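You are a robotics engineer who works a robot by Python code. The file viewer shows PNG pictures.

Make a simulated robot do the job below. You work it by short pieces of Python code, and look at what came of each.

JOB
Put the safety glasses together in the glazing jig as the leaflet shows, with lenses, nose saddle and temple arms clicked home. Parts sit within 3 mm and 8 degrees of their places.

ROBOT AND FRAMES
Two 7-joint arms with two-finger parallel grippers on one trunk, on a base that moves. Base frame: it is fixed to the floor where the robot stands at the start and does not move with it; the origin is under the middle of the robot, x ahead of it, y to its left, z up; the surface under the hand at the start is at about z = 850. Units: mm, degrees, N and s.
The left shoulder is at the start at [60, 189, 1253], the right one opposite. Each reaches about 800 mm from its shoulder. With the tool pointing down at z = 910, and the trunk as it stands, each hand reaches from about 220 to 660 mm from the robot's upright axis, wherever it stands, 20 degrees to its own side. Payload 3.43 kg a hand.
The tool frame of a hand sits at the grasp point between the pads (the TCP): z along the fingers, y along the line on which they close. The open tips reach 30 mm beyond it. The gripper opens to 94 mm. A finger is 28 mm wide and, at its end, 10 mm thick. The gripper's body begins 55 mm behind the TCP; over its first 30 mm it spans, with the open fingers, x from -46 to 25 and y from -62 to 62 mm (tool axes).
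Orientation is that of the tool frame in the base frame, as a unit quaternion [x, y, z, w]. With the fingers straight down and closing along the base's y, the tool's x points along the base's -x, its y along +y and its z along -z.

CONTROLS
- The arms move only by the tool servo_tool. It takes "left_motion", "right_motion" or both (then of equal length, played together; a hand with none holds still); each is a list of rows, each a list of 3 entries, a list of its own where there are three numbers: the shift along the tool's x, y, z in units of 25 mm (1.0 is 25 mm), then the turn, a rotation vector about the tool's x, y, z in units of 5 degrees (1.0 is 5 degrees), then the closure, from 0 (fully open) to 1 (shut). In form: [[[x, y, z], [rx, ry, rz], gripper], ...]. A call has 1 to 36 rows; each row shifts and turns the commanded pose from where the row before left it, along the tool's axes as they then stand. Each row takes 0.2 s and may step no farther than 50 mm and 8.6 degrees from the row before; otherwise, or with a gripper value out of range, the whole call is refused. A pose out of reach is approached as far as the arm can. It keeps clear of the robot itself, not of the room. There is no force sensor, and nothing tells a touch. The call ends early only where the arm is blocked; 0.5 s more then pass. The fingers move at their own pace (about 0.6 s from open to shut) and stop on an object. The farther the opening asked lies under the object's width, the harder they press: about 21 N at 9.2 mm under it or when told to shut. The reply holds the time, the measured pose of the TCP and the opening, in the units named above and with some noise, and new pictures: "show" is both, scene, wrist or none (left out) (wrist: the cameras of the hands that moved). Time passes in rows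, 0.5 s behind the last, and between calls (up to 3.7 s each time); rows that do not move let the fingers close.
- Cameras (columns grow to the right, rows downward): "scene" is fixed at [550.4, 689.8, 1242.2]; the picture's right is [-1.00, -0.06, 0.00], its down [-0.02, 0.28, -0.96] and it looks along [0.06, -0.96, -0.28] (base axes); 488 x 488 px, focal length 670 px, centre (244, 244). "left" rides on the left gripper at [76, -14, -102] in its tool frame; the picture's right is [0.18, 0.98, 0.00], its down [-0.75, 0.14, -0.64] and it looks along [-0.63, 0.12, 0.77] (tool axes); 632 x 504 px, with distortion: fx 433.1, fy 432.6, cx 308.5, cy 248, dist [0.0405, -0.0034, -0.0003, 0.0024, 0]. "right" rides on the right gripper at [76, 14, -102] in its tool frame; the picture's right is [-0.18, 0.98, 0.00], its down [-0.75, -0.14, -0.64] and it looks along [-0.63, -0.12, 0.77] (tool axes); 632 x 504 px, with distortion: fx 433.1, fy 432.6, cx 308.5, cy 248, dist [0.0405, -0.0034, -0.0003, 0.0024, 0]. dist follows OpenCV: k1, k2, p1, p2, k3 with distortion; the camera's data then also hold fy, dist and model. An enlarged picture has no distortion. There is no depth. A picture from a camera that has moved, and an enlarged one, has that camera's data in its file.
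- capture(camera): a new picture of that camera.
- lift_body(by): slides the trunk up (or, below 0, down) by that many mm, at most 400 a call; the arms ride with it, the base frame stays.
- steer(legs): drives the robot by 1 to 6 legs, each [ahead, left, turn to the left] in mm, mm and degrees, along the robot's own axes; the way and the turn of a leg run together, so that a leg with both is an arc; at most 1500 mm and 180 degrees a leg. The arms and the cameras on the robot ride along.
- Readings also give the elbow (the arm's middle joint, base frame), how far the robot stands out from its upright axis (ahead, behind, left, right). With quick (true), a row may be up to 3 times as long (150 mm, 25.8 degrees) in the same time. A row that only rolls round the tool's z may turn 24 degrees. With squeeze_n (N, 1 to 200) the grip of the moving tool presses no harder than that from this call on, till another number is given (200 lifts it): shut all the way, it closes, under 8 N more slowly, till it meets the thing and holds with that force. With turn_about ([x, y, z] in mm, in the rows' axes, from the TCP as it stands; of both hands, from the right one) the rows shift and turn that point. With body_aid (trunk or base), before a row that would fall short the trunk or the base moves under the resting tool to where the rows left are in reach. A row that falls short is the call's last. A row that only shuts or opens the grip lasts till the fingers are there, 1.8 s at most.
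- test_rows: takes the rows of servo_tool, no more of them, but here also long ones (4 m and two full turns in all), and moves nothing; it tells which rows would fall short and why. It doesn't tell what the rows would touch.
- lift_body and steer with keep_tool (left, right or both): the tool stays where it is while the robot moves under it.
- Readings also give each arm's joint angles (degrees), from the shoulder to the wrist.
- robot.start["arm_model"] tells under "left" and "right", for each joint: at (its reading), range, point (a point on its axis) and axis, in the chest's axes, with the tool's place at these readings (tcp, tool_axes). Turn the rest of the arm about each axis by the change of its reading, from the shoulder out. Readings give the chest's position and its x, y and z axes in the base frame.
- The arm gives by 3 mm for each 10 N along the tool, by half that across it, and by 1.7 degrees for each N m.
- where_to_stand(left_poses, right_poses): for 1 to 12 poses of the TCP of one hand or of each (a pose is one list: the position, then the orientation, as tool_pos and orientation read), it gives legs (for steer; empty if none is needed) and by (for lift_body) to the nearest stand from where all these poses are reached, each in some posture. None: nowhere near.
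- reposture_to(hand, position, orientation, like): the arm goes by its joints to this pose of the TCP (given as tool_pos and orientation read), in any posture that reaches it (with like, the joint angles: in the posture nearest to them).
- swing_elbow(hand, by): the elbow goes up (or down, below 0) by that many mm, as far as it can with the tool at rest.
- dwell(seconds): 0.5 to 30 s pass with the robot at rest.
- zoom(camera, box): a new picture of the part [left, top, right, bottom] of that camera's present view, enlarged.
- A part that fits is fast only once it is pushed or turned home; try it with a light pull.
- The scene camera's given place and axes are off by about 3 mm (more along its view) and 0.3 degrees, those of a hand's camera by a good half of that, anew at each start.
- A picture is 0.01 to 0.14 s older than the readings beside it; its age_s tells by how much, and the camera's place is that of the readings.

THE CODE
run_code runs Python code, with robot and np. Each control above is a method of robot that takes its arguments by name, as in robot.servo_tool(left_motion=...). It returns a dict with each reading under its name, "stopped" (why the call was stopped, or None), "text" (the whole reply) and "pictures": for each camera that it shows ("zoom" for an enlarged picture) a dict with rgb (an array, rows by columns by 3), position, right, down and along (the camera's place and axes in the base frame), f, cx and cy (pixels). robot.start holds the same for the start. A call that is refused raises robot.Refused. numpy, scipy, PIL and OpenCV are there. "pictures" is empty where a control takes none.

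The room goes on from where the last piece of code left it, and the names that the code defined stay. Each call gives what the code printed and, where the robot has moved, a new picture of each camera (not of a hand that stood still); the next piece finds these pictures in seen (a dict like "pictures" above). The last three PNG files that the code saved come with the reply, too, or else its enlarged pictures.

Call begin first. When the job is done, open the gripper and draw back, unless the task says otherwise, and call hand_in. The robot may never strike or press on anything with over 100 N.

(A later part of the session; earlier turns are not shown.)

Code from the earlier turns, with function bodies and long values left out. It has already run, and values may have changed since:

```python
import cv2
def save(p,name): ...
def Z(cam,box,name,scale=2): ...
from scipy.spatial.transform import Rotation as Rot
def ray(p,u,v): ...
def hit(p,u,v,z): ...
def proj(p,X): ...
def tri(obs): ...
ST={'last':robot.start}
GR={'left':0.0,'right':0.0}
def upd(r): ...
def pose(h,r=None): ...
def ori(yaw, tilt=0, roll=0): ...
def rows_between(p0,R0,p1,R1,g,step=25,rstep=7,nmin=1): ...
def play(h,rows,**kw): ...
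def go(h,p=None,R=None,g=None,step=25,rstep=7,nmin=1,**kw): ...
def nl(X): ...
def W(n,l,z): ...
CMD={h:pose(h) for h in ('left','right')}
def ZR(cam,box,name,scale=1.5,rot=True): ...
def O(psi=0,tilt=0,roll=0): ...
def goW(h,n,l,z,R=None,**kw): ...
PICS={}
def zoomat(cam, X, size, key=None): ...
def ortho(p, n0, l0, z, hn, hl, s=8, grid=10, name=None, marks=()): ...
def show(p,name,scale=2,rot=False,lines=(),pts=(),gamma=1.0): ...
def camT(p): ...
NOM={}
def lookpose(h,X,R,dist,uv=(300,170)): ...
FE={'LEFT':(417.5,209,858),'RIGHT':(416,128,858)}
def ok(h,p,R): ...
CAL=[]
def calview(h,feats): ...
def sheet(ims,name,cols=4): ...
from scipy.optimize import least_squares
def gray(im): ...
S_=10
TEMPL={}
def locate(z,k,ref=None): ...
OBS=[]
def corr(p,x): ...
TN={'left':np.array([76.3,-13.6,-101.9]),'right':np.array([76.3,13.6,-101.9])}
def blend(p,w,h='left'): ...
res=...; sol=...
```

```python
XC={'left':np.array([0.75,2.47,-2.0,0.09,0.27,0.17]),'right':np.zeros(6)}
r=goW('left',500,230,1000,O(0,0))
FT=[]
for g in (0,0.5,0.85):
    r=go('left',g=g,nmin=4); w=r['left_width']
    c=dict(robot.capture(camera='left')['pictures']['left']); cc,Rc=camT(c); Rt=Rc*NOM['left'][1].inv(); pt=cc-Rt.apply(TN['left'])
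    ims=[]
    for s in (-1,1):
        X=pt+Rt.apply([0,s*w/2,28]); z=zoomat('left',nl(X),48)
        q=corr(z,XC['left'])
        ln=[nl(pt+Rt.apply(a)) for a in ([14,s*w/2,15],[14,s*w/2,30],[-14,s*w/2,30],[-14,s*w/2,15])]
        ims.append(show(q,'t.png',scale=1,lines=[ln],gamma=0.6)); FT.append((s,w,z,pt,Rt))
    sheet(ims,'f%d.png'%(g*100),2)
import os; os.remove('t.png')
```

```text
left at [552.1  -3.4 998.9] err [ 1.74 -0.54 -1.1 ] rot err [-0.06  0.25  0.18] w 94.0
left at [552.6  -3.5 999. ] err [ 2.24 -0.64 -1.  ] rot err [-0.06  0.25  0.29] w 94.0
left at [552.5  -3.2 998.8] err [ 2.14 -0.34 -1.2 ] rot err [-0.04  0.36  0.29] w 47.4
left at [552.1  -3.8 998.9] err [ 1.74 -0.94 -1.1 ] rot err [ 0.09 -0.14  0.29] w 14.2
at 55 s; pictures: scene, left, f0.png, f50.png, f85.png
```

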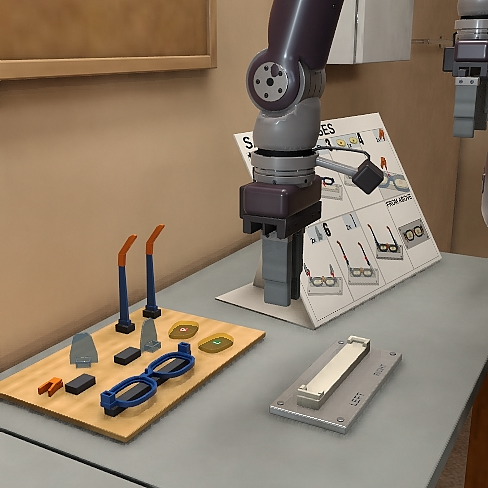

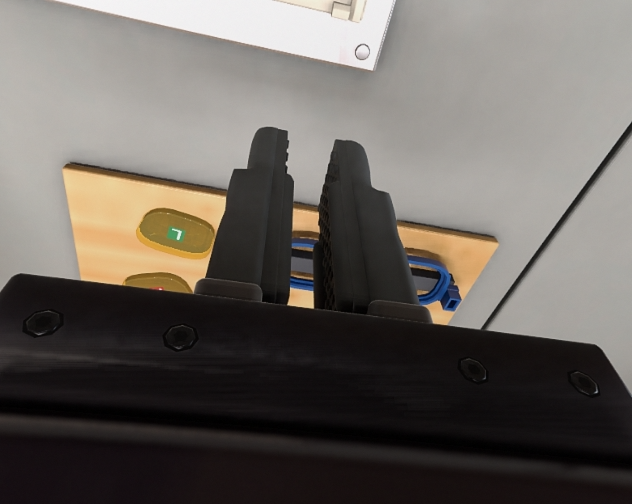

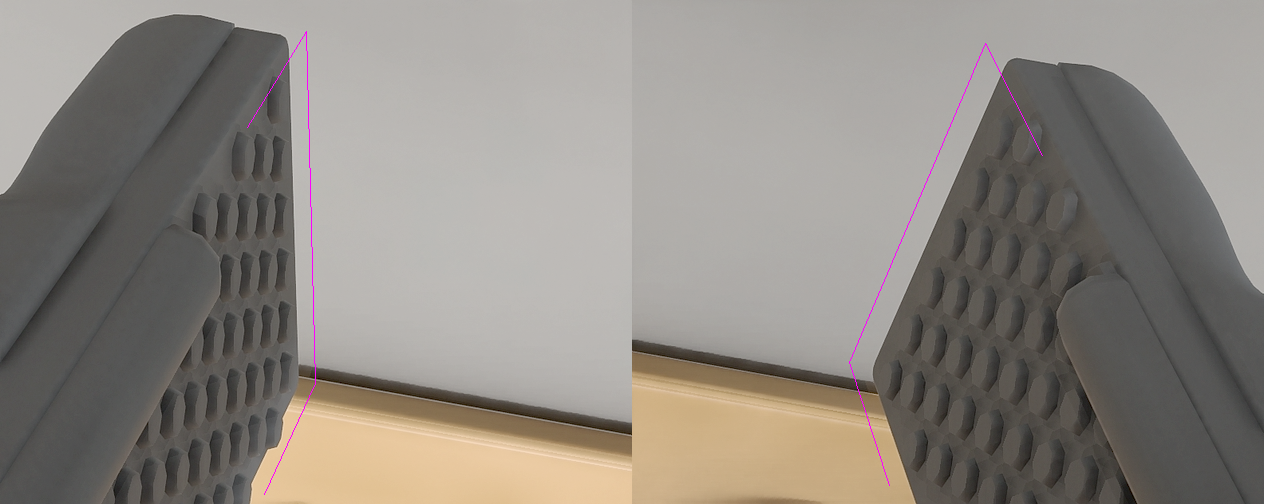

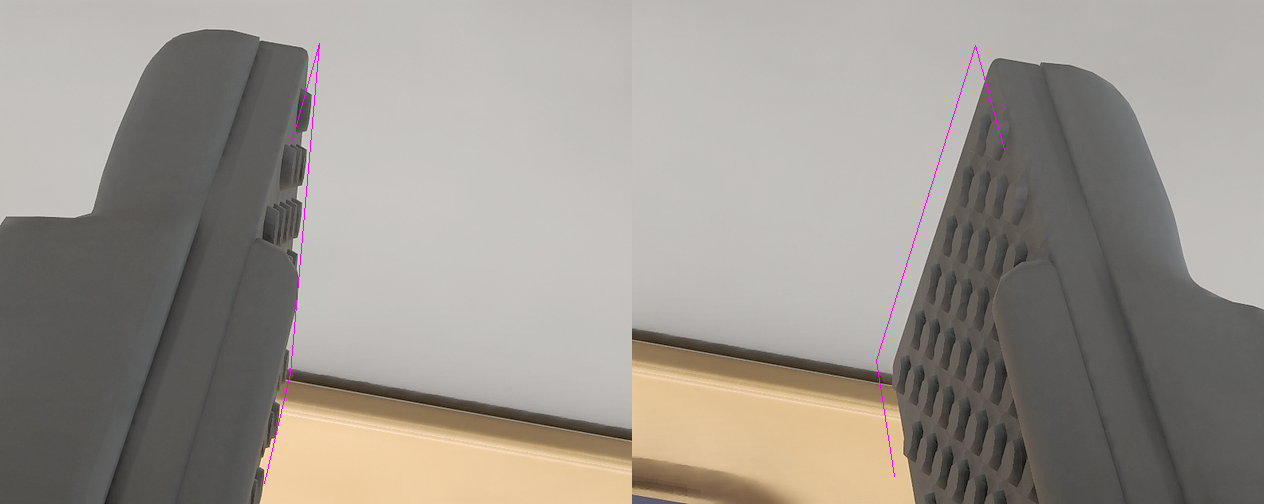

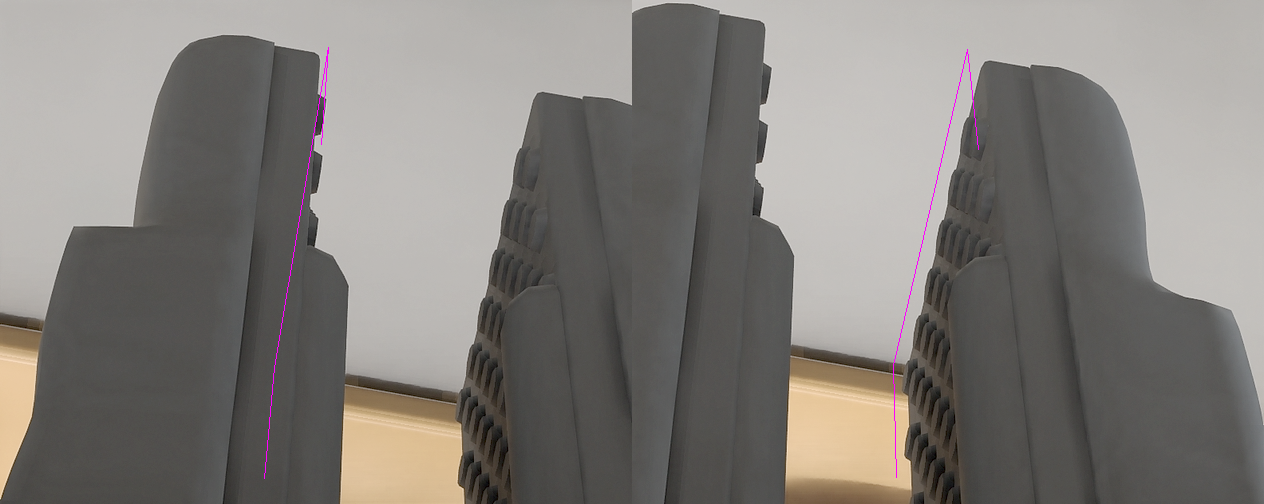

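```python
def toolcam(z,pt,Rt,dy=0,x=None):
    q=corr(z,XC['left'] if x is None else x); o=dict(q)
    o['position']=Rt.inv().apply(q['position']-pt)-np.array([0,dy,0])
    for k in ('right','down','along'): o[k]=Rt.inv().apply(q[k])
    return o
pk={'notchL':(-1,[(234,27),(260,41),(273,45)]),'notchR':(1,[(426,65),(409,65),(399,67)]),
    'cornL':(-1,[(288,37),(308,49),(320,54)]),'cornR':(1,[(377,58),(360,57),(352,61)]),
    'farR':(1,[(240,374),(259,373),(272,372)])}
for k,(s,uv) in pk.items():
    F=[f for f in FT if f[0]==s]
    print(k,tri([(toolcam(z,pt,Rt,s*w/2),u,v) for (s,w,z,pt,Rt),(u,v) in zip(F,uv)]))
z=zoomat('scene',(500,230,985),110); print(pose('left'))
pt,Rt=pose('left'); w=14.2
ln=[[nl(pt+Rt.apply(a)) for a in ([14,y,0],[14,y,30],[-14,y,30],[-14,y,0])] for y in (-w/2,w/2,w/2+10)]
show(z,'a.png',lines=ln,gamma=0.7);
```

```text
notchL (array([14.81, -3.93, 27.02]), [0.05, 0.12, 0.07])
notchR (array([14.61,  4.33, 27.39]), [0.04, 0.04, 0.05])
cornL (array([14.57, -0.59, 27.47]), [0.02, 0.05, 0.03])
cornR (array([14.34,  0.93, 27.78]), [0.07, 0.14, 0.07])
farR (array([-12.24,   0.42,  26.29]), [0.01, 0.19, 0.19])
(array([552.1,  -3.8, 998.9]), Rotation.from_matrix(array([[-0.91,  0.42,  0.  ],
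                            [ 0.42,  0.91,  0.  ],
                            [-0.  ,  0.  , -1.  ]])))
at 55 s; pictures: a.png
```

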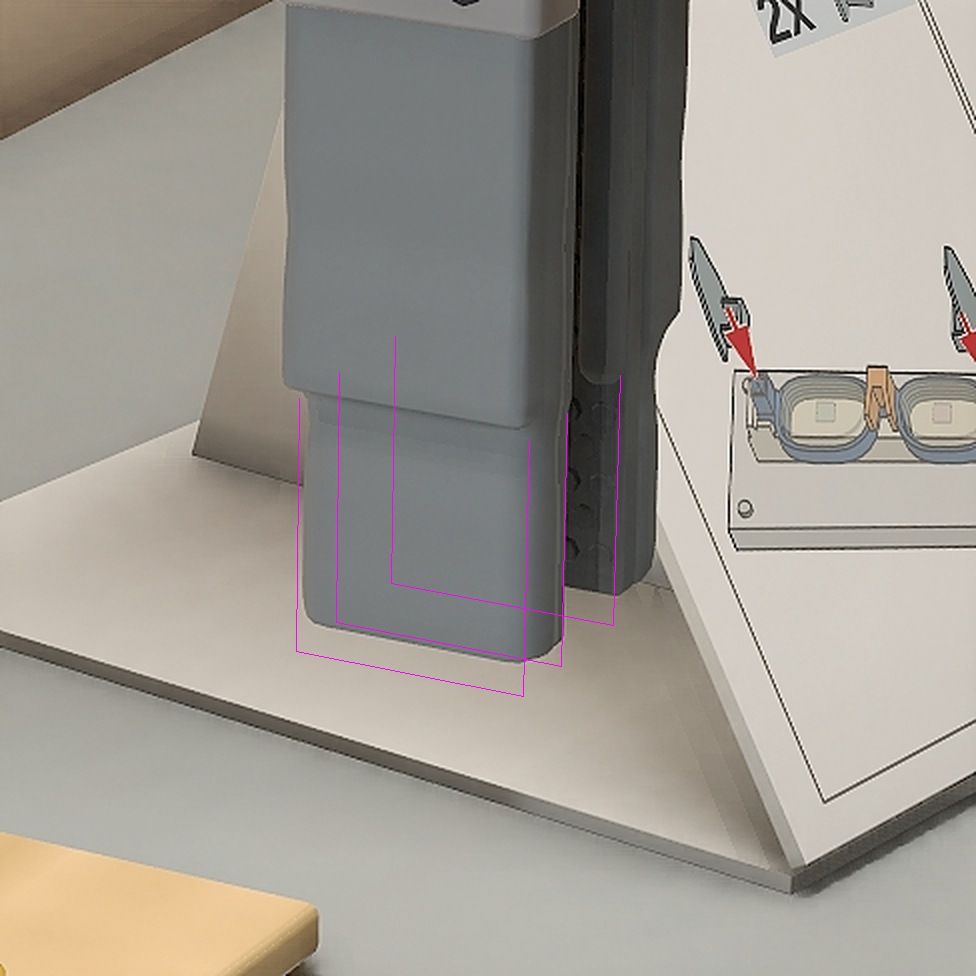

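```python
def fingers(x):
    out={}
    for k,(s,uv) in pk.items():
        F=[f for f in FT if f[0]==s]
        out[k]=tri([(toolcam(z,pt,Rt,s*w/2,x),u,v) for (s,w,z,pt,Rt),(u,v) in zip(F,uv)])[0]
    return out
def res(x):
    out=[]
    for i,k,z,uv in OBS:
        X=W(*(x[6:9] if k=='LEFT' else x[9:12])); q=corr(blend(z,0.7),x)
        out+=list((proj(q,X)[0]-uv)/z['f']*np.linalg.norm(X-q['position']))
    f=fingers(x[:6])
    ex=[(f['notchL'][1]+f['notchR'][1])/2*2,(f['cornR'][0]+f['farR'][0])/2*0.5,(f['cornR'][2]-29.5)*0.3]
    return np.array(out+ex+list(x[:3]/2*0.3)+list(x[3:6]/0.2*0.3))
sol=least_squares(res,np.r_[np.zeros(6),FE['LEFT'],FE['RIGHT']])
print(sol.x,np.sqrt(np.mean(res(sol.x)[:-9]**2)),fingers(sol.x[:6]))
XC['left']=sol.x[:6].copy(); FEW={'LEFT':sol.x[6:9].copy(),'RIGHT':sol.x[9:12].copy()}
def C(p):
    h=p.get('cam','left')
    if h=='scene': return corr(p,XC['scene'])
    return corr(blend(p,0.7,h),XC[h])
XC['scene']=np.zeros(6)
r=goW('left',640,190,1010,O(0,-15),g=0)
zoomat('left',(660,150,865),140,'lens1')
r=goW('left',740,300,1020,O(0,-15))
zoomat('left',(735,315,865),120,'sad1'); zoomat('left',(700,215,865),80,'sh2_1')
ortho(C(PICS['lens1']),660,150,863,55,60,s=8,name='a.png')
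ortho(C(PICS['sad1']),730,315,866,35,60,s=9,name='b.png');
```

```text
[  0.29   2.57  -0.72   0.17   0.37   0.13 417.02 209.73 861.18 416.16 129.76 861.21] 0.30782197786082005 {'notchL': array([14.02, -4.05, 28.06]), 'notchR': array([13.94,  4.19, 28.33]), 'cornL': array([13.78, -0.71, 28.51]), 'cornR': array([13.66,  0.8 , 28.72]), 'farR': array([-12.91,   0.32,  27.28])}
left at [ 662.7  -98.1 1006.7] err [ 2.37  0.18 -3.3 ] rot err [0.14 0.15 0.17] w 93.9
left at [ 695.5  -84.2 1012. ] err [-101.95  -43.35   -8.  ] rot err [-0.01  0.07  0.07] w 93.9
at 57 s; pictures: scene, left, a.png, b.png
```

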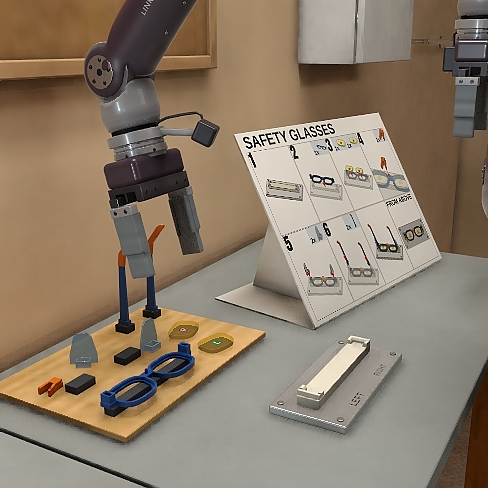

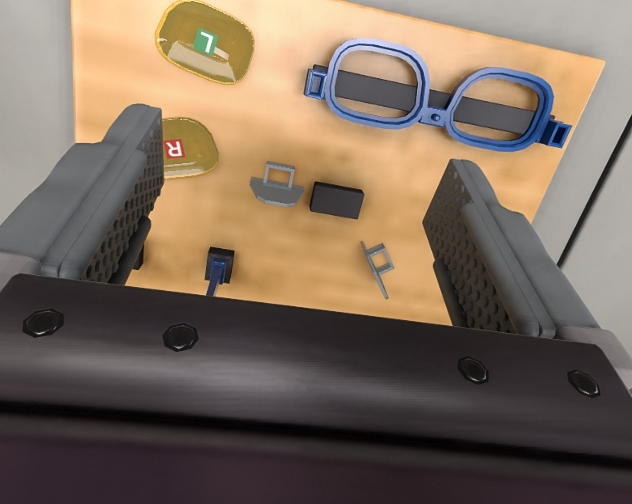

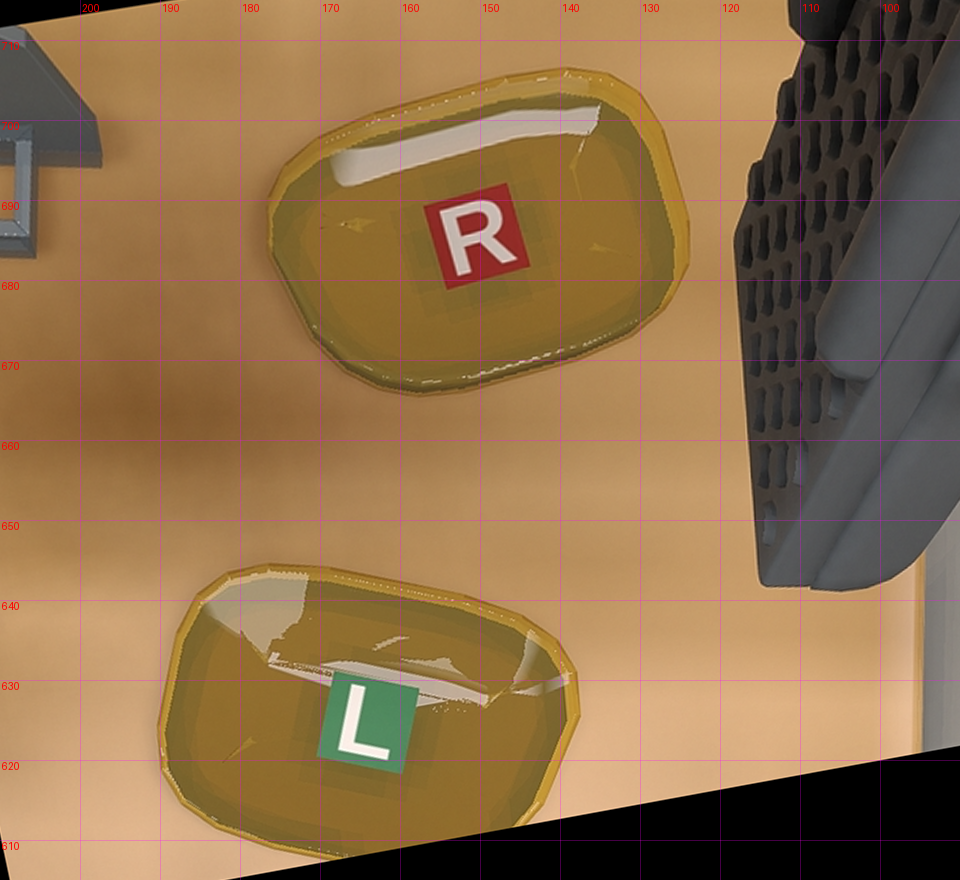

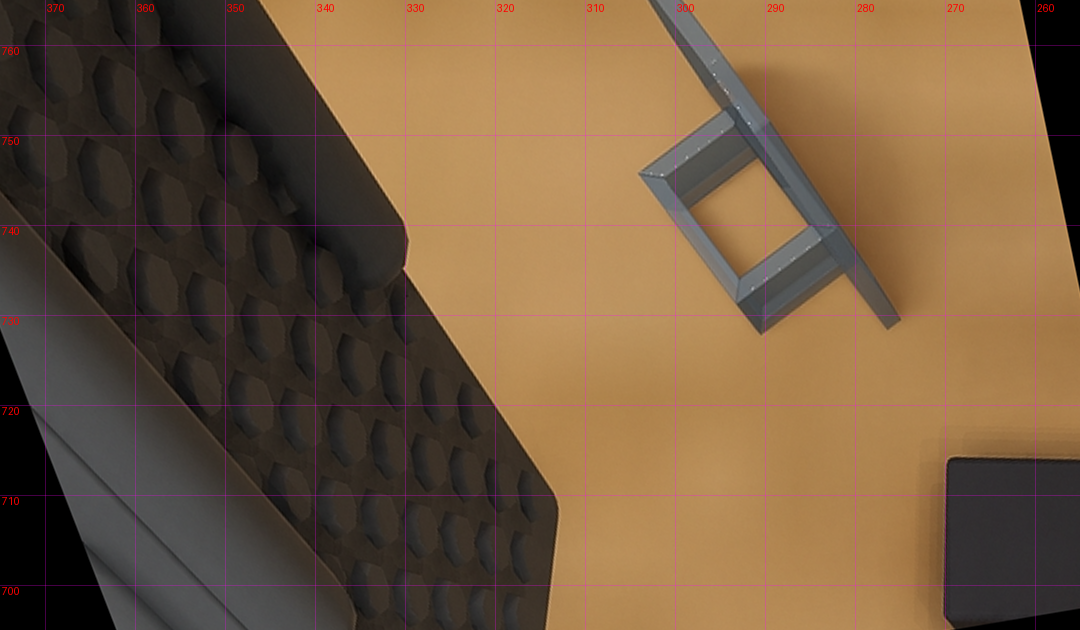

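```python
print(ST['last']['text'])
CMD['left']=pose('left')
def reach(h,n,l,z,R):
    rows=rows_between(*CMD[h],W(n,l,z),R,GR[h],step=60,rstep=15)
    return robot.test_rows(**{h+'_motion':rows})['text']
for nm,a in dict(saddle=(742,349,890,O(90)),saddle2=(742,349,890,O(-90)),sadhi=(742,349,950,O(-90)),sh1=(743,288,905,O(35)),arm1=(766,180,1010,O(0)),arm2=(765,118,1010,O(0)),arm2t=(765,118,930,O(0,45)),jigL=(460,242,905,O(0)),jigR=(458,96,905,O(0)),jigRt=(458,96,950,O(0,45)),jig90=(458,168,905,O(90)),jigm90=(458,168,905,O(-90))).items():
    print(nm,reach('left',*a))
```

```text
time: 57.3
left_tool_pos: [695.5, -84.2, 1012.0]
left_orientation: [0.214, 0.968, 0.028, -0.128]
left_width: 93.9
left_joint angles: [-1.5, 54.7, 7.4, 77.5, 0.7, 55.4, 1.3]
left_elbow: [560.6, -16.9, 1390.4]
left hand out of reach, approached as far as the arm can: row 2 (row 2: joint 6 at its end (1 is at the shoulder); short by 13.0 mm and 0.0 degrees)
right_tool_pos: [271.3, -352.8, 1140.5]
right_orientation: [0.219, 0.976, 0.0, -0.002]
right_width: 94.2
right_joint angles: [19.7, -15.7, 23.9, 142.4, 0.0, 29.4, -19.6]
right_elbow: [155.1, -237.1, 1561.5]
left joints allow a turn about the tool's z of: [170.0, -170.0]
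trunk travel left (down, up): [-823.0, 167.0]
robot x, y, heading: [169.4, -33.4, -25.4]
stands out: [593.0, 265.0, 265.0, 311.0]
chest position: [173.5, -32.1, 1259.1]
chest axes: [[0.905, -0.4255, -0.0008], [0.4255, 0.905, 0.0003], [0.0006, -0.0006, 1.0]]
saddle every row is in reach
saddle2 every row is in reach
sadhi every row is in reach
sh1 every row is in reach
arm1 every row is in reach
arm2 every row is in reach
arm2t every row is in reach
jigL every row is in reach
jigR every row is in reach
jigRt left hand would fall short: row 4, 5 (row 4: joint 3 at its end (1 is at the shoulder); short by 47.0 mm and 11.0 degrees; the last pose is in reach with the trunk moved by -250.0 mm; with body_aid the robot looks for a place from which the rows are in reach)
jig90 every row is in reach
jigm90 every row is in reach
at 57 s; pictures: scene
```

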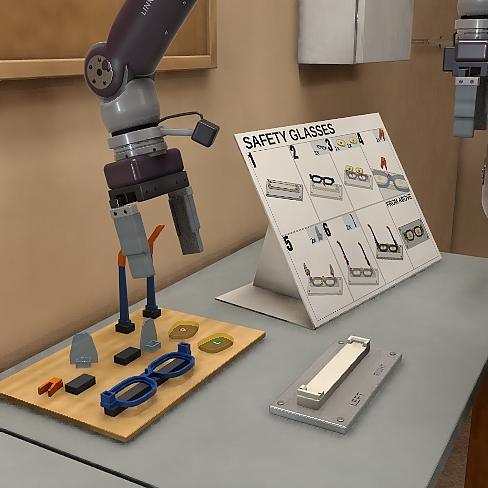

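```python
def go(h,p=None,R=None,g=None,step=25,rstep=7,nmin=1,test=True,quiet=False,**kw):
    p0,R0=CMD[h]
    p=p0 if p is None else np.array(p,float); R=R0 if R is None else R
    rows=rows_between(p0,R0,p,R,GR[h] if g is None else g,step,rstep,nmin)
    if test and (np.linalg.norm(p-p0)>8 or (R*R0.inv()).magnitude()>0.05):
        t=robot.test_rows(**{h+'_motion':rows_between(p0,R0,p,R,GR[h],max(step,30),max(rstep,8))})['text']
        if 'every row is in reach' not in t: raise RuntimeError(t)
    if g is not None: GR[h]=g
    r=play(h,rows,**kw)
    CMD[h]=(p,R)
    pm,Rm=pose(h)
    if 'out of reach' in r['text'] or r.get('stopped'): print(r['text']); raise RuntimeError('short')
    if not quiet: print(h,'at',nl(pm),'err',nl(pm-p),'rot',nl((Rm*R.inv()).as_rotvec(degrees=True)),'w',r[h+'_width'])
    return r
def look(h,X,psi,tilt,dist,uv=(300,170)):
    R=O(psi,tilt); p=lookpose(h,X,R,dist,uv); return go(h,p,R)
r=goW('left',600,170,1010,O(0,0))
look('left',(655,157,863),0,10,260,(300,190)); zoomat('left',(655,157,863),115,'lens2'); zoomat('left',(700,215,870),70,'sh2_2')
look('left',(655,157,863),-70,0,290,(300,170)); zoomat('left',(655,157,863),130,'lens3'); zoomat('left',(700,215,870),70,'sh2_3');zoomat('left',(638,225,880),70,'sockR3')
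zoomat('scene',(655,157,863),130,'lensS')
show(PICS['lens2'],'a.png',1.5);show(PICS['lens3'],'b.png',1.5);show(PICS['lensS'],'c.png',2);
```

```text
left at [ 598.43  170.7  1009.  ] err [-1.57  0.7  -1.  ] rot [0.   0.   0.18] w 93.9
left at [573.13 150.18 967.8 ] err [-0.18  0.26 -0.77] rot [-0.12 -0.13  0.18] w 93.9
left at [ 625.33  217.12 1012.8 ] err [ 0.17 -0.34 -0.43] rot [ 0.15  0.06 -0.11] w 93.9
at 63 s; pictures: scene, left, a.png, b.png, c.png
```

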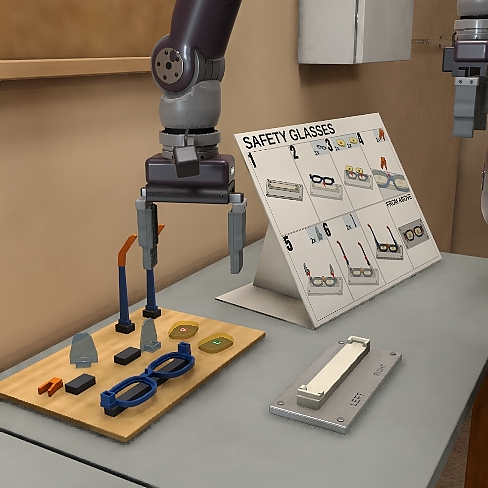

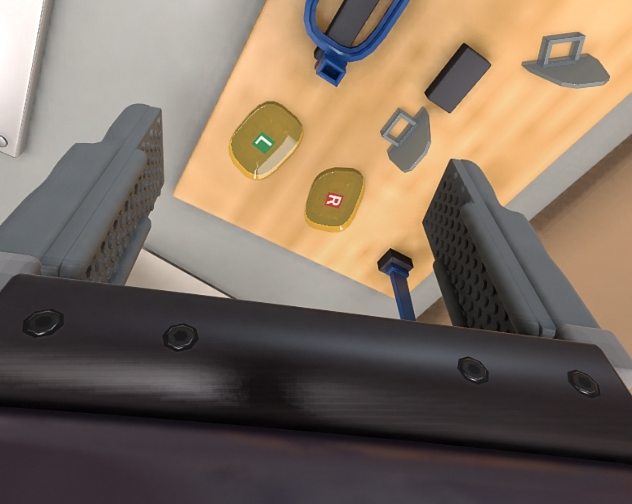

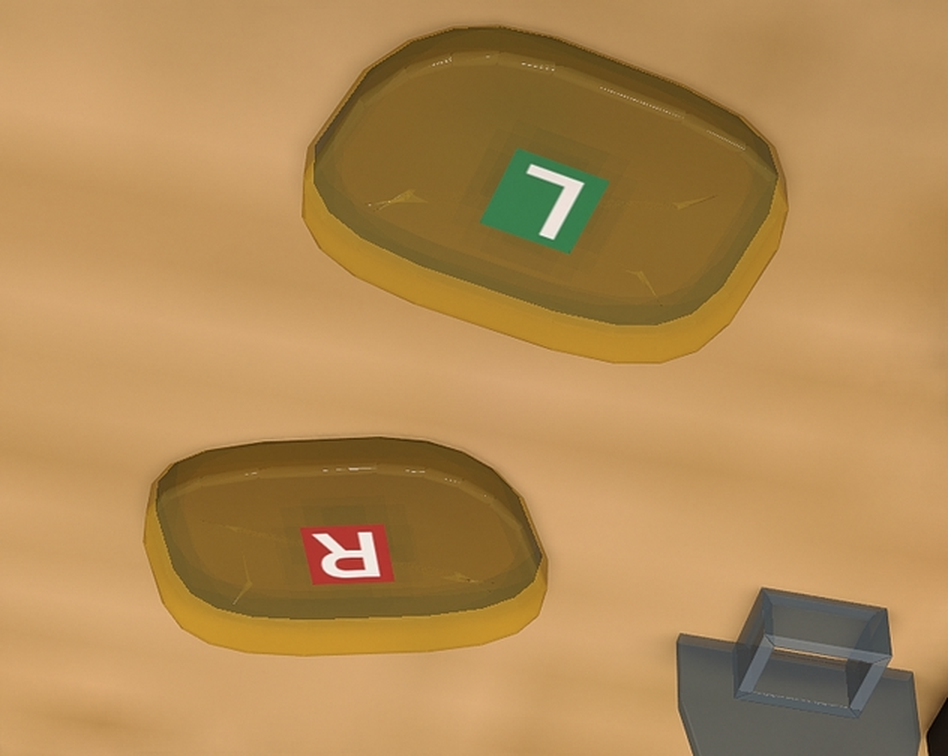

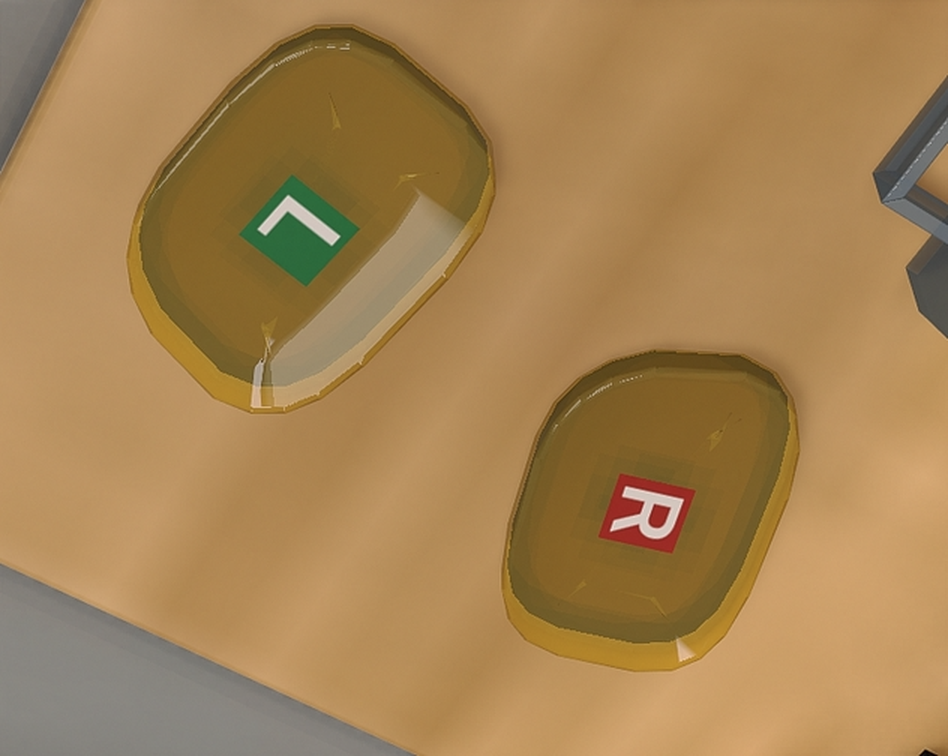

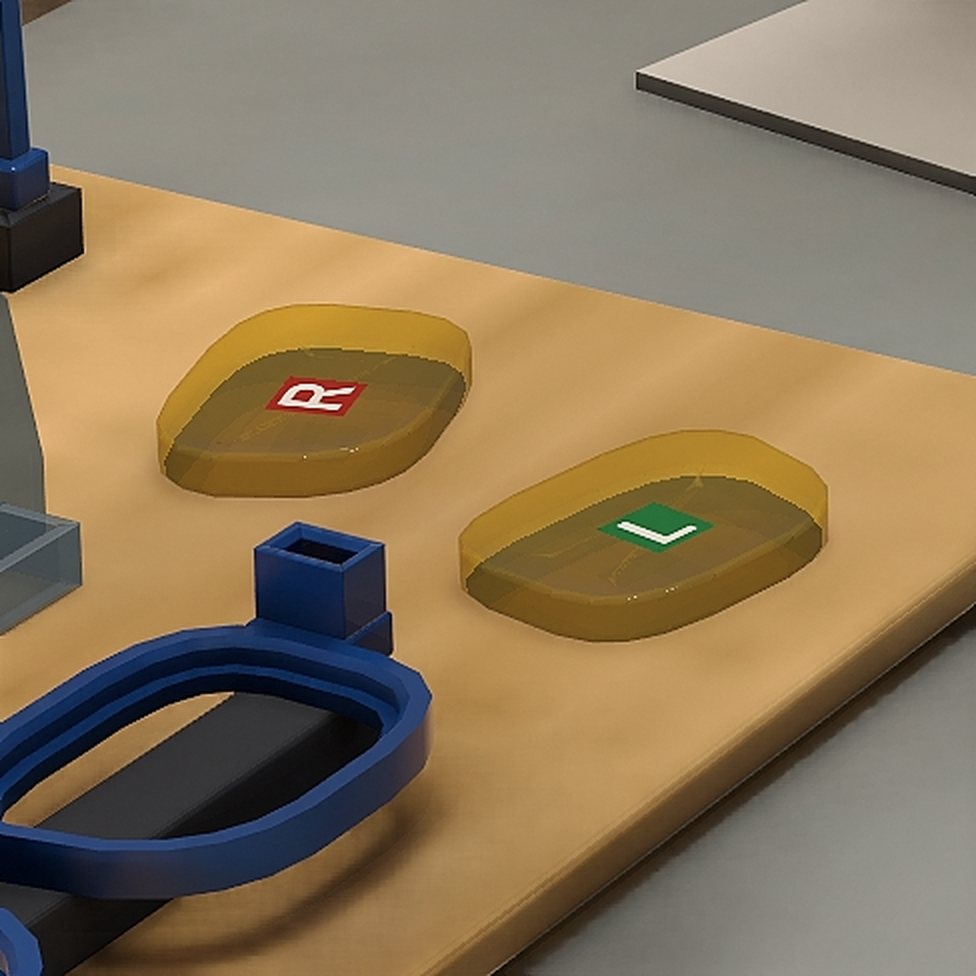

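```python
def sticker(p,col,near=None,rad=80):
    a=np.asarray(p['rgb']).astype(int); R_,G_,B_=a[...,0],a[...,1],a[...,2]
    m=((G_-R_>20)&(G_-B_>5)) if col=='g' else ((R_>2.2*G_)&(R_>90)&(B_>0.7*G_))
    if near is not None:
        u,v=proj(p,W(*near))[0]; yy,xx=np.mgrid[:m.shape[0],:m.shape[1]]; m&=(xx-u)**2+(yy-v)**2<rad**2
    m=cv2.morphologyEx(m.astype(np.uint8),cv2.MORPH_OPEN,np.ones((2,2)))
    ys,xs=np.where(m); hull=cv2.convexHull(np.stack([xs,ys],1).astype(np.float32)); M=cv2.moments(hull)
    return np.array([M['m10']/M['m00'],M['m01']/M['m00']]),hull[:,0]  # opening with 2x2 shifts by +0.5
for col,nr in (('g',(625,164,863)),('r',(685,150,863))):
    ob=[(C(PICS[k]),*sticker(PICS[k],col,nr)[0]) for k in ('lens1','lens2','lens3')]
    X,e=tri(ob); print(col,nl(X),e); FEW[col]=nl(X)
SOBS=[]
for col in 'gr': SOBS.append((PICS['lensS'],sticker(PICS['lensS'],col,FEW[col],50)[0],FEW[col]))
FE={'LEFT':(417,209.7,861.2),'RIGHT':(416.2,129.8,861.2)}
for k in FE:
    z=zoomat('scene',FE[k],60); uv,cc,X=locate(z,k); print(k,cc,X); SOBS.append((z,uv,FEW[k]))
for z,uv,X in SOBS: print(X,(proj(z,W(*X))[0]-uv)/z['f']*np.linalg.norm(W(*X)-z['position']))
look('left',(640,296,876),0,10,270,(300,190)); zoomat('left',(640,296,876),175,'fr3')
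look('left',(640,320,876),-80,0,280,(300,170)); zoomat('left',(640,296,876),200,'fr4'); zoomat('left',(640,368,880),60,'sockL4');zoomat('left',(735,320,865),110,'sad4')
zoomat('scene',(640,368,880),70,'sockLS')
show(PICS['fr3'],'a.png',2);show(PICS['fr4'],'b.png',2);show(PICS['sockLS'],'c.png',1.5);
```

```text
g [625.98 163.53 865.02] [1.59, 0.94, 1.16]
r [686.83 149.95 865.08] [2.02, 1.07, 1.59]
LEFT 0.9862981145644928 (np.float64(417.61389929316937), np.float64(206.4664637935988), 861.2)
RIGHT 0.9775751218678936 (np.float64(416.51443527673837), np.float64(125.86583327515983), 861.2)
[625.98 163.53 865.02] [0.19 1.61]
[686.83 149.95 865.08] [0.49 1.81]
[417.02 209.73 861.18] [-0.55  1.67]
[416.16 129.76 861.21] [-0.88  1.72]
left at [552.34 288.46 985.5 ] err [ 0.73  0.29 -3.47] rot [-0.04  0.01  0.3 ] w 93.9
left at [ 622.9   380.17 1017.  ] err [ 0.25  0.17 -0.56] rot [ 0.    0.   -0.27] w 93.9
at 69 s; pictures: scene, left, a.png, b.png, c.png
```

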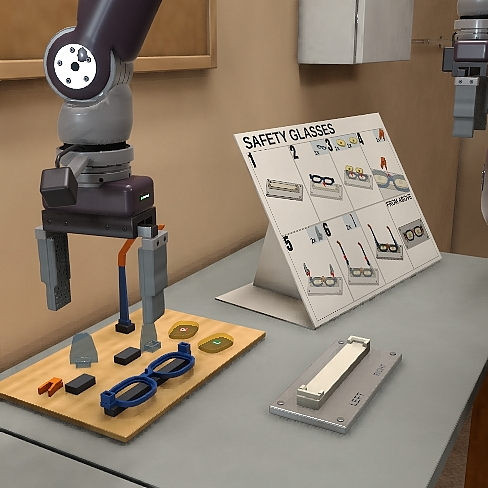

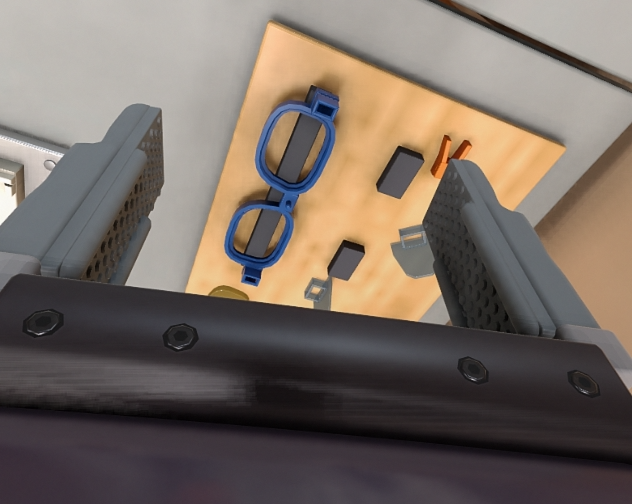

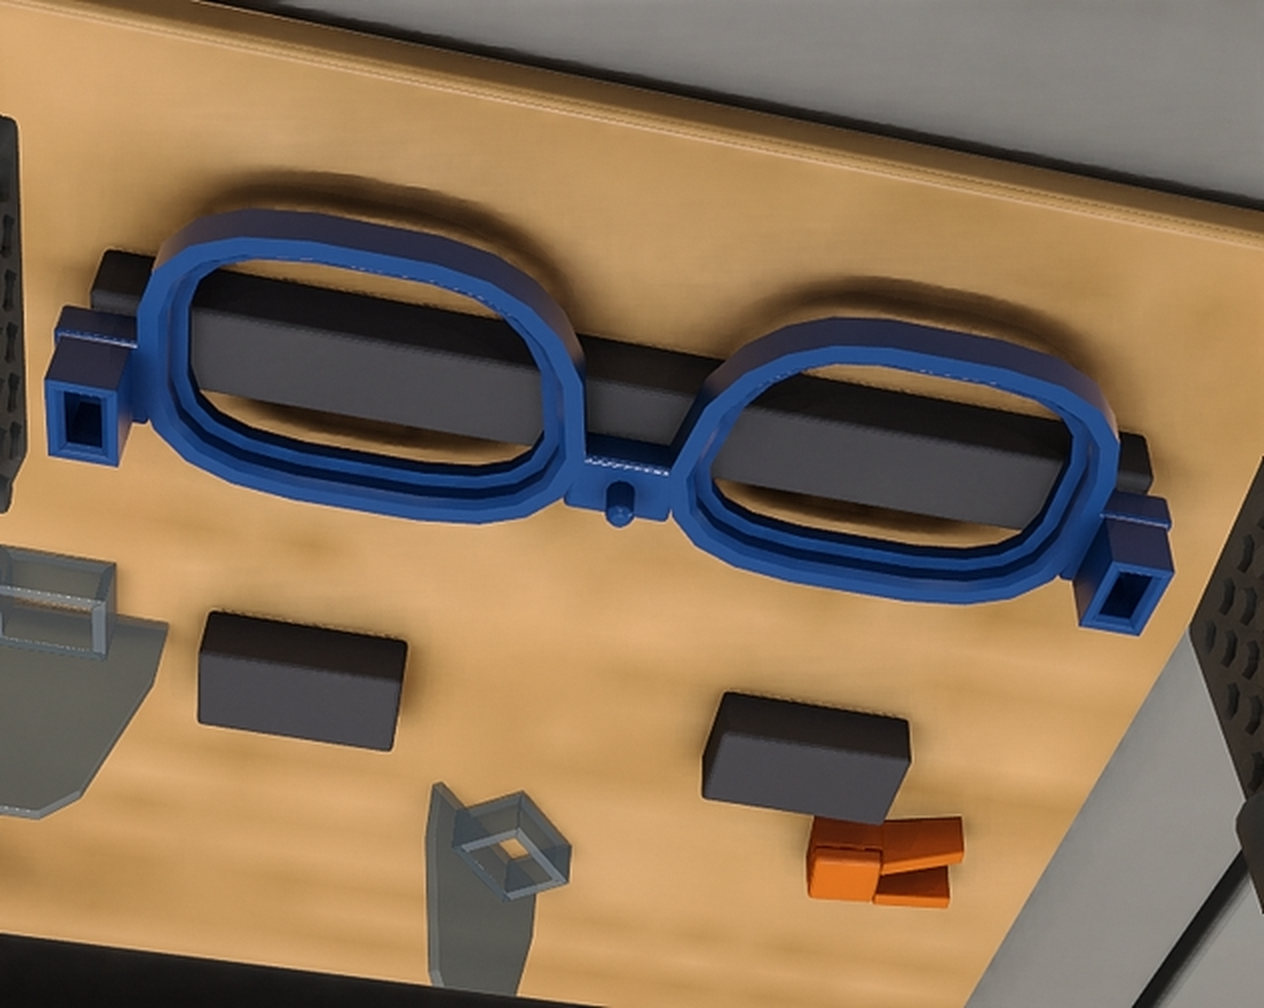

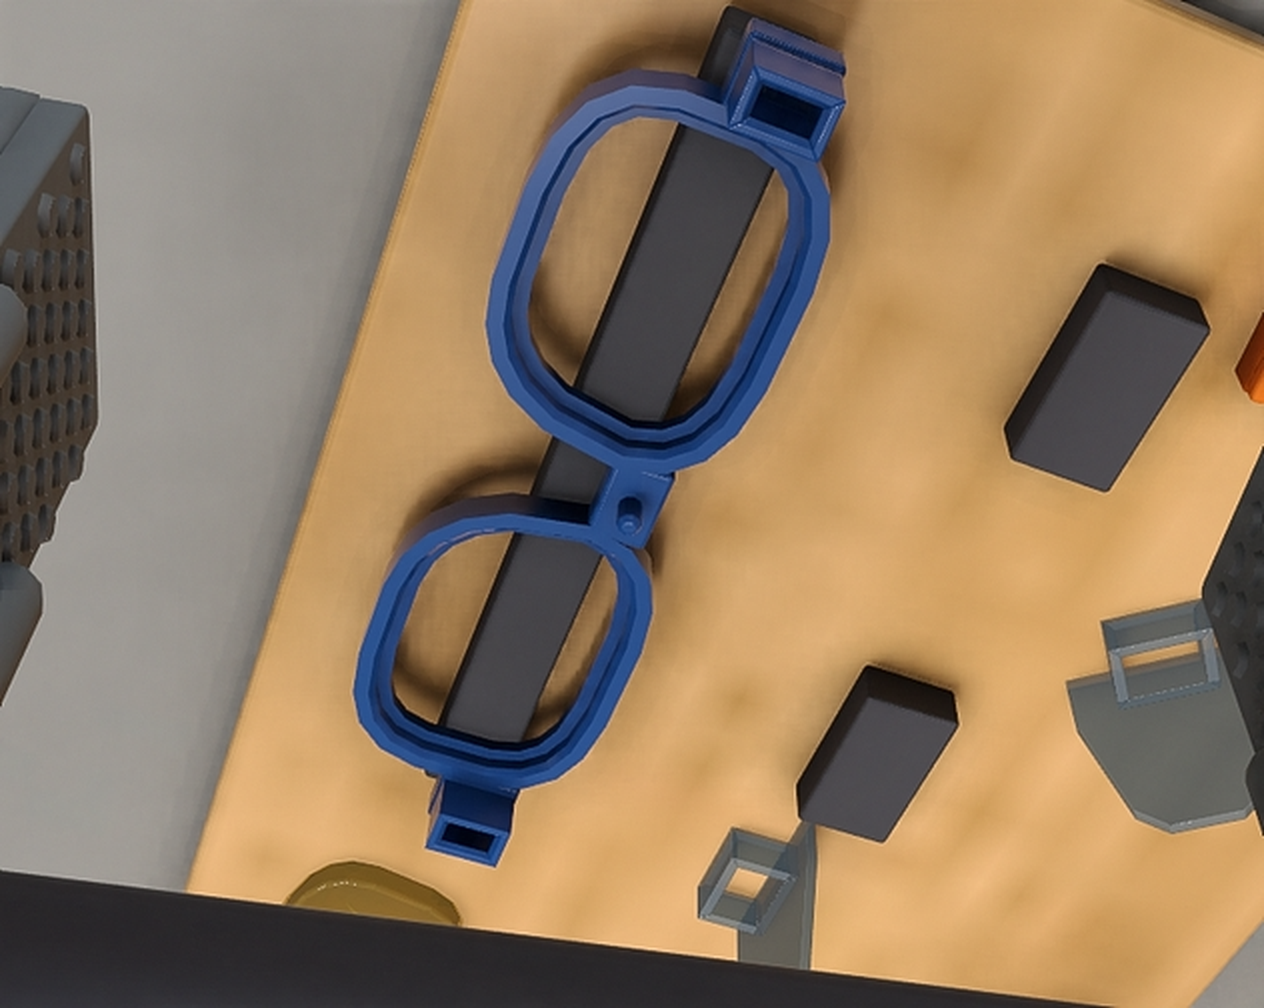

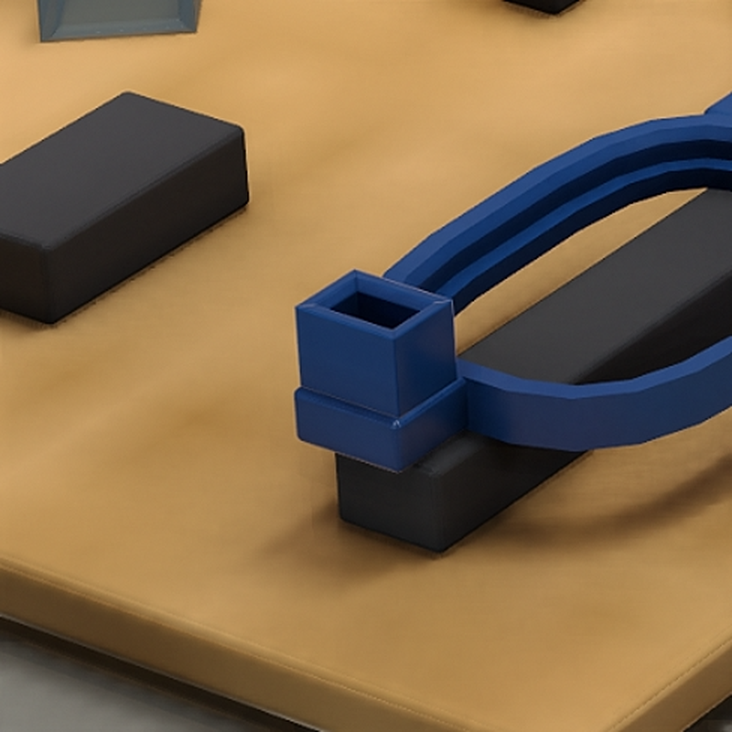

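```python
BO=[]  # (picture, name, uv)
def add(p,sc,d):
    if isinstance(p,str): p=PICS[p]
    for k,uv in d.items(): BO.append((p,k,np.array(uv,float)/sc))
add('fr1',2,dict(Rnm=(89,379),Rnp=(150,385),Rfp=(137,470),Rfm=(76,460),Lnm=(1042,543),Lnp=(1105,557),Lfp=(1076,629),Lfm=(1019,620),peg=(589,515)))
add('fr2',2,dict(Rnm=(62,321),Rnp=(128,335),Rfp=(121,436),Rfm=(54,424),Lnm=(1071,532),Lnp=(1138,544),Lfp=(1110,632),Lfm=(1045,620),peg=(603,508)))
add('fr3',2,dict(Rnm=(45,376),Rnp=(117,388),Rfp=(117,465),Rfm=(48,454),Lnm=(1104,560),Lnp=(1173,571),Lfp=(1143,635),Lfm=(1080,626),peg=(619,516)))
add('fr4',2,dict(Lnp=(753,66),Lfp=(845,103),Lfm=(820,160),Lnm=(728,126),Rnp=(436,812),Rfp=(506,830),Rfm=(496,866),Rnm=(427,848),peg=(628,522)))
add('sockLS',1.5,dict(Lfp=(296,307),Lnp=(394,337),Lnm=(453,300),Lfm=(355,270)))
add('lensS',2,dict(Rfp=(255,547),Rnp=(343,566),Rnm=(385,543),Rfm=(297,522)))
for col in 'gr':
    for k in ('lens1','lens2','lens3'): add(k,1,{col:sticker(PICS[k],col,FEW[col])[0]})
for (z,uv,X),k in zip(SOBS,['g','r','LEFT','RIGHT']): add(z,1,{k:uv})
for i,k,z,uv in OBS: add(z,1,{k:uv})
def BA(BO,sp=0.5,sr=0.08,so=0.12):
    names=sorted({k for p,k,uv in BO}); 
    vk=lambda p: None if p['cam']=='scene' else (p['cam'],)+tuple(p['position'])
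    vs=sorted({vk(p) for p,k,uv in BO if vk(p)})
    X0=np.array([nl(tri([(C(p),*uv) for p,kk,uv in BO if kk==k])[0]) for k in names])
    base=[p if p['cam']=='scene' else blend(p,0.7,p['cam']) for p,k,uv in BO]
    nv=len(vs); ix=[(names.index(k),vs.index(vk(p)) if vk(p) else -1) for p,k,uv in BO]
    def res(x):
        xs,xl=x[:6],x[6:12]; V=x[12:12+6*nv].reshape(-1,6); X=x[12+6*nv:].reshape(-1,3); out=[]
        for (p,k,uv),b,(i,j) in zip(BO,base,ix):
            q=corr(b,xs if j<0 else xl+V[j]); Xb=W(*X[i])
            out+=list((proj(q,Xb)[0]-uv)/q['f']*np.linalg.norm(Xb-q['position'])/so)
        return np.r_[out,(V/[sp,sp,sp,sr,sr,sr]).ravel(),xs/[3,3,5,.3,.3,.3],(xl-XC0)/[.5,.3,.6,.15,.15,.15]]
    s=least_squares(res,np.r_[XC['scene'],XC['left'],np.zeros(6*nv),X0.ravel()],method='lm')
    x=s.x
    return x[:6],x[6:12],dict(zip(vs,x[12:12+6*nv].reshape(-1,6))),dict(zip(names,x[12+6*nv:].reshape(-1,3))),s.fun[:2*len(BO)].reshape(-1,2)*so
XC0=XC['left'].copy()
xs,xl,VC,PT,rs=BA(BO)
print(xs,xl,np.sqrt((rs**2).mean()),np.abs(rs).max())
for k,v in VC.items(): print(nl(k[1:]),v)
for k,v in PT.items(): print(k,v)
```

```text
[ 0.44  3.93  3.27  0.11 -0.03 -0.06] [ 0.43  2.58 -0.87  0.14  0.27  0.13] 0.16083353412913937 0.547185028137473
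[ 310.61  157.09 1222.8 ] [ 0.24 -0.19 -0.17  0.04  0.05 -0.01]
[ 390.86  118.93 1132.  ] [ 0.21 -0.13  0.21  0.01  0.02  0.01]
[ 440.     32.94 1111.2 ] [ 0.32  0.13 -0.29 -0.03  0.04  0.  ]
[ 386.5   154.08 1106.1 ] [-0.06 -0.57  0.32  0.05 -0.01  0.01]
[ 368.51  198.32 1132.6 ] [-0.19 -0.03  0.03  0.   -0.02 -0.  ]
[ 414.86  128.02 1124.2 ] [ 0.27 -0.15 -0.18  0.02  0.03  0.01]
[ 416.88  152.57 1138.3 ] [ 0.07 -0.08 -0.07  0.01  0.01  0.  ]
[ 399.28  207.82 1115.5 ] [ 0.55  0.25  0.05 -0.03  0.06  0.01]
[ 420.38  218.65 1244.2 ] [-0.11  0.47  1.55 -0.08 -0.08 -0.04]
[ 398.37  298.75 1095.6 ] [ 0.18 -0.05 -0.01  0.01  0.01  0.02]
[ 480.86  134.86 1055.6 ] [ 0.63 -0.26 -0.01  0.03  0.09 -0.  ]
[ 459.24  250.78 1123.8 ] [ 0.09 -0.17 -0.08  0.02  0.01  0.02]
[ 457.6   274.18 1073.7 ] [-0.2   0.83 -0.7  -0.08 -0.06  0.18]
[ 595.81  177.97 1126.  ] [-0.4   1.03 -0.5  -0.12 -0.06 -0.05]
[ 588.03  277.95 1144.6 ] [-0.52  0.19 -0.46 -0.01 -0.08 -0.01]
[ 586.01  286.06 1116.4 ] [-0.49 -0.34  0.4   0.05 -0.08 -0.01]
[ 594.61  453.59 1119.1 ] [-0.46 -0.92 -0.21  0.11  0.06 -0.14]
LEFT [416.95 209.6  861.26]
Lfm [645.92 361.52 884.7 ]
Lfp [645.77 370.59 885.14]
Lnm [633.18 361.14 884.19]
Lnp [633.02 370.59 884.99]
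RIGHT [416.   129.65 861.41]
Rfm [642.81 220.37 885.21]
Rfp [642.58 229.31 885.47]
Rnm [629.73 220.75 885.32]
Rnp [629.53 229.51 885.55]
g [626.09 163.34 864.77]
peg [641.79 295.38 881.1 ]
r [687.07 149.7  864.92]
at 69 s; pictures: none, as the robot has not moved
```

```python
XC['scene']=xs; XC['left']=xl
def C(p):
    h=p.get('cam','left')
    if h=='scene': return corr(p,XC['scene'])
    return corr(blend(p,0.7,h),XC[h]+VC.get((h,)+tuple(p['position']),0))
def G(p): return C(PICS[p] if isinstance(p,str) else p)
def zof(p,sc,uv,n,l):
    o,d=ray(G(p),uv[0]/sc,uv[1]/sc); B=W(n,l,0); t=((B-o)[:2]@d[:2])/(d[:2]@d[:2]); X=o+t*d
    return round(X[2],2),round(float(np.linalg.norm((X-B)[:2])),2)
def at(p,sc,uv,z): return nl(hit(G(p),uv[0]/sc,uv[1]/sc,z))
def T3(*obs):
    X,e=tri([(G(p),uv[0]/sc,uv[1]/sc) for p,sc,uv in obs]); return nl(X),e
print('step',zof('sockLS',1.5,(397,416),633.02,370.6),'bottom',zof('sockLS',1.5,(401,473),632.5,370.8))
print('bar foot',T3(('sockLS',1.5,(443,553)),('fr3',2,(1143,436))))
print('block foot',T3(('sockLS',1.5,(52,324)),('fr3',2,(908,720)),('fr4',2,(1101,264))))
r=goW('left',470,210,1000,O(0,-10))
look('left',(458,240,875),0,-10,210,(300,130)); zoomat('left',(458,240,875),55,'jL1')
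look('left',(458,120,875),0,-10,230,(300,130)); zoomat('left',(458,96,875),55,'jR1'); zoomat('left',FE['RIGHT'],55,'jR1t')
zoomat('scene',(458,240,875),60,'jLS');zoomat('scene',(458,96,875),60,'jRS')
def two(keys,name,sc=1.0,rot=False,**kw):
    sheet([show(G(k),'/tmp/t.png',sc,rot,**kw) for k in keys],name,len(keys))
two(['jL1','jR1'],'a.png'); two(['jLS','jRS'],'b.png',1.5)
```

```text
step (np.float64(876.1), 0.25) bottom (np.float64(869.93), 0.47)
bar foot (array([630.42, 368.43, 860.2 ]), [0.11, 0.11])
block foot (array([697.34, 352.24, 860.36]), [0.36, 0.29, 0.47])
left at [469.38 210.82 998.3 ] err [-0.62  0.82 -1.7 ] rot [-0.07 -0.15 -0.03] w 93.9
left at [459.9  240.61 963.  ] err [-2.26 -0.5  -1.91] rot [-0.19 -0.28 -0.38] w 93.9
left at [454.8  122.59 981.7 ] err [-2.33  2.6  -2.54] rot [-0.03 -0.37 -0.14] w 93.9
at 75 s; pictures: scene, left, a.png, t.png, b.png
```

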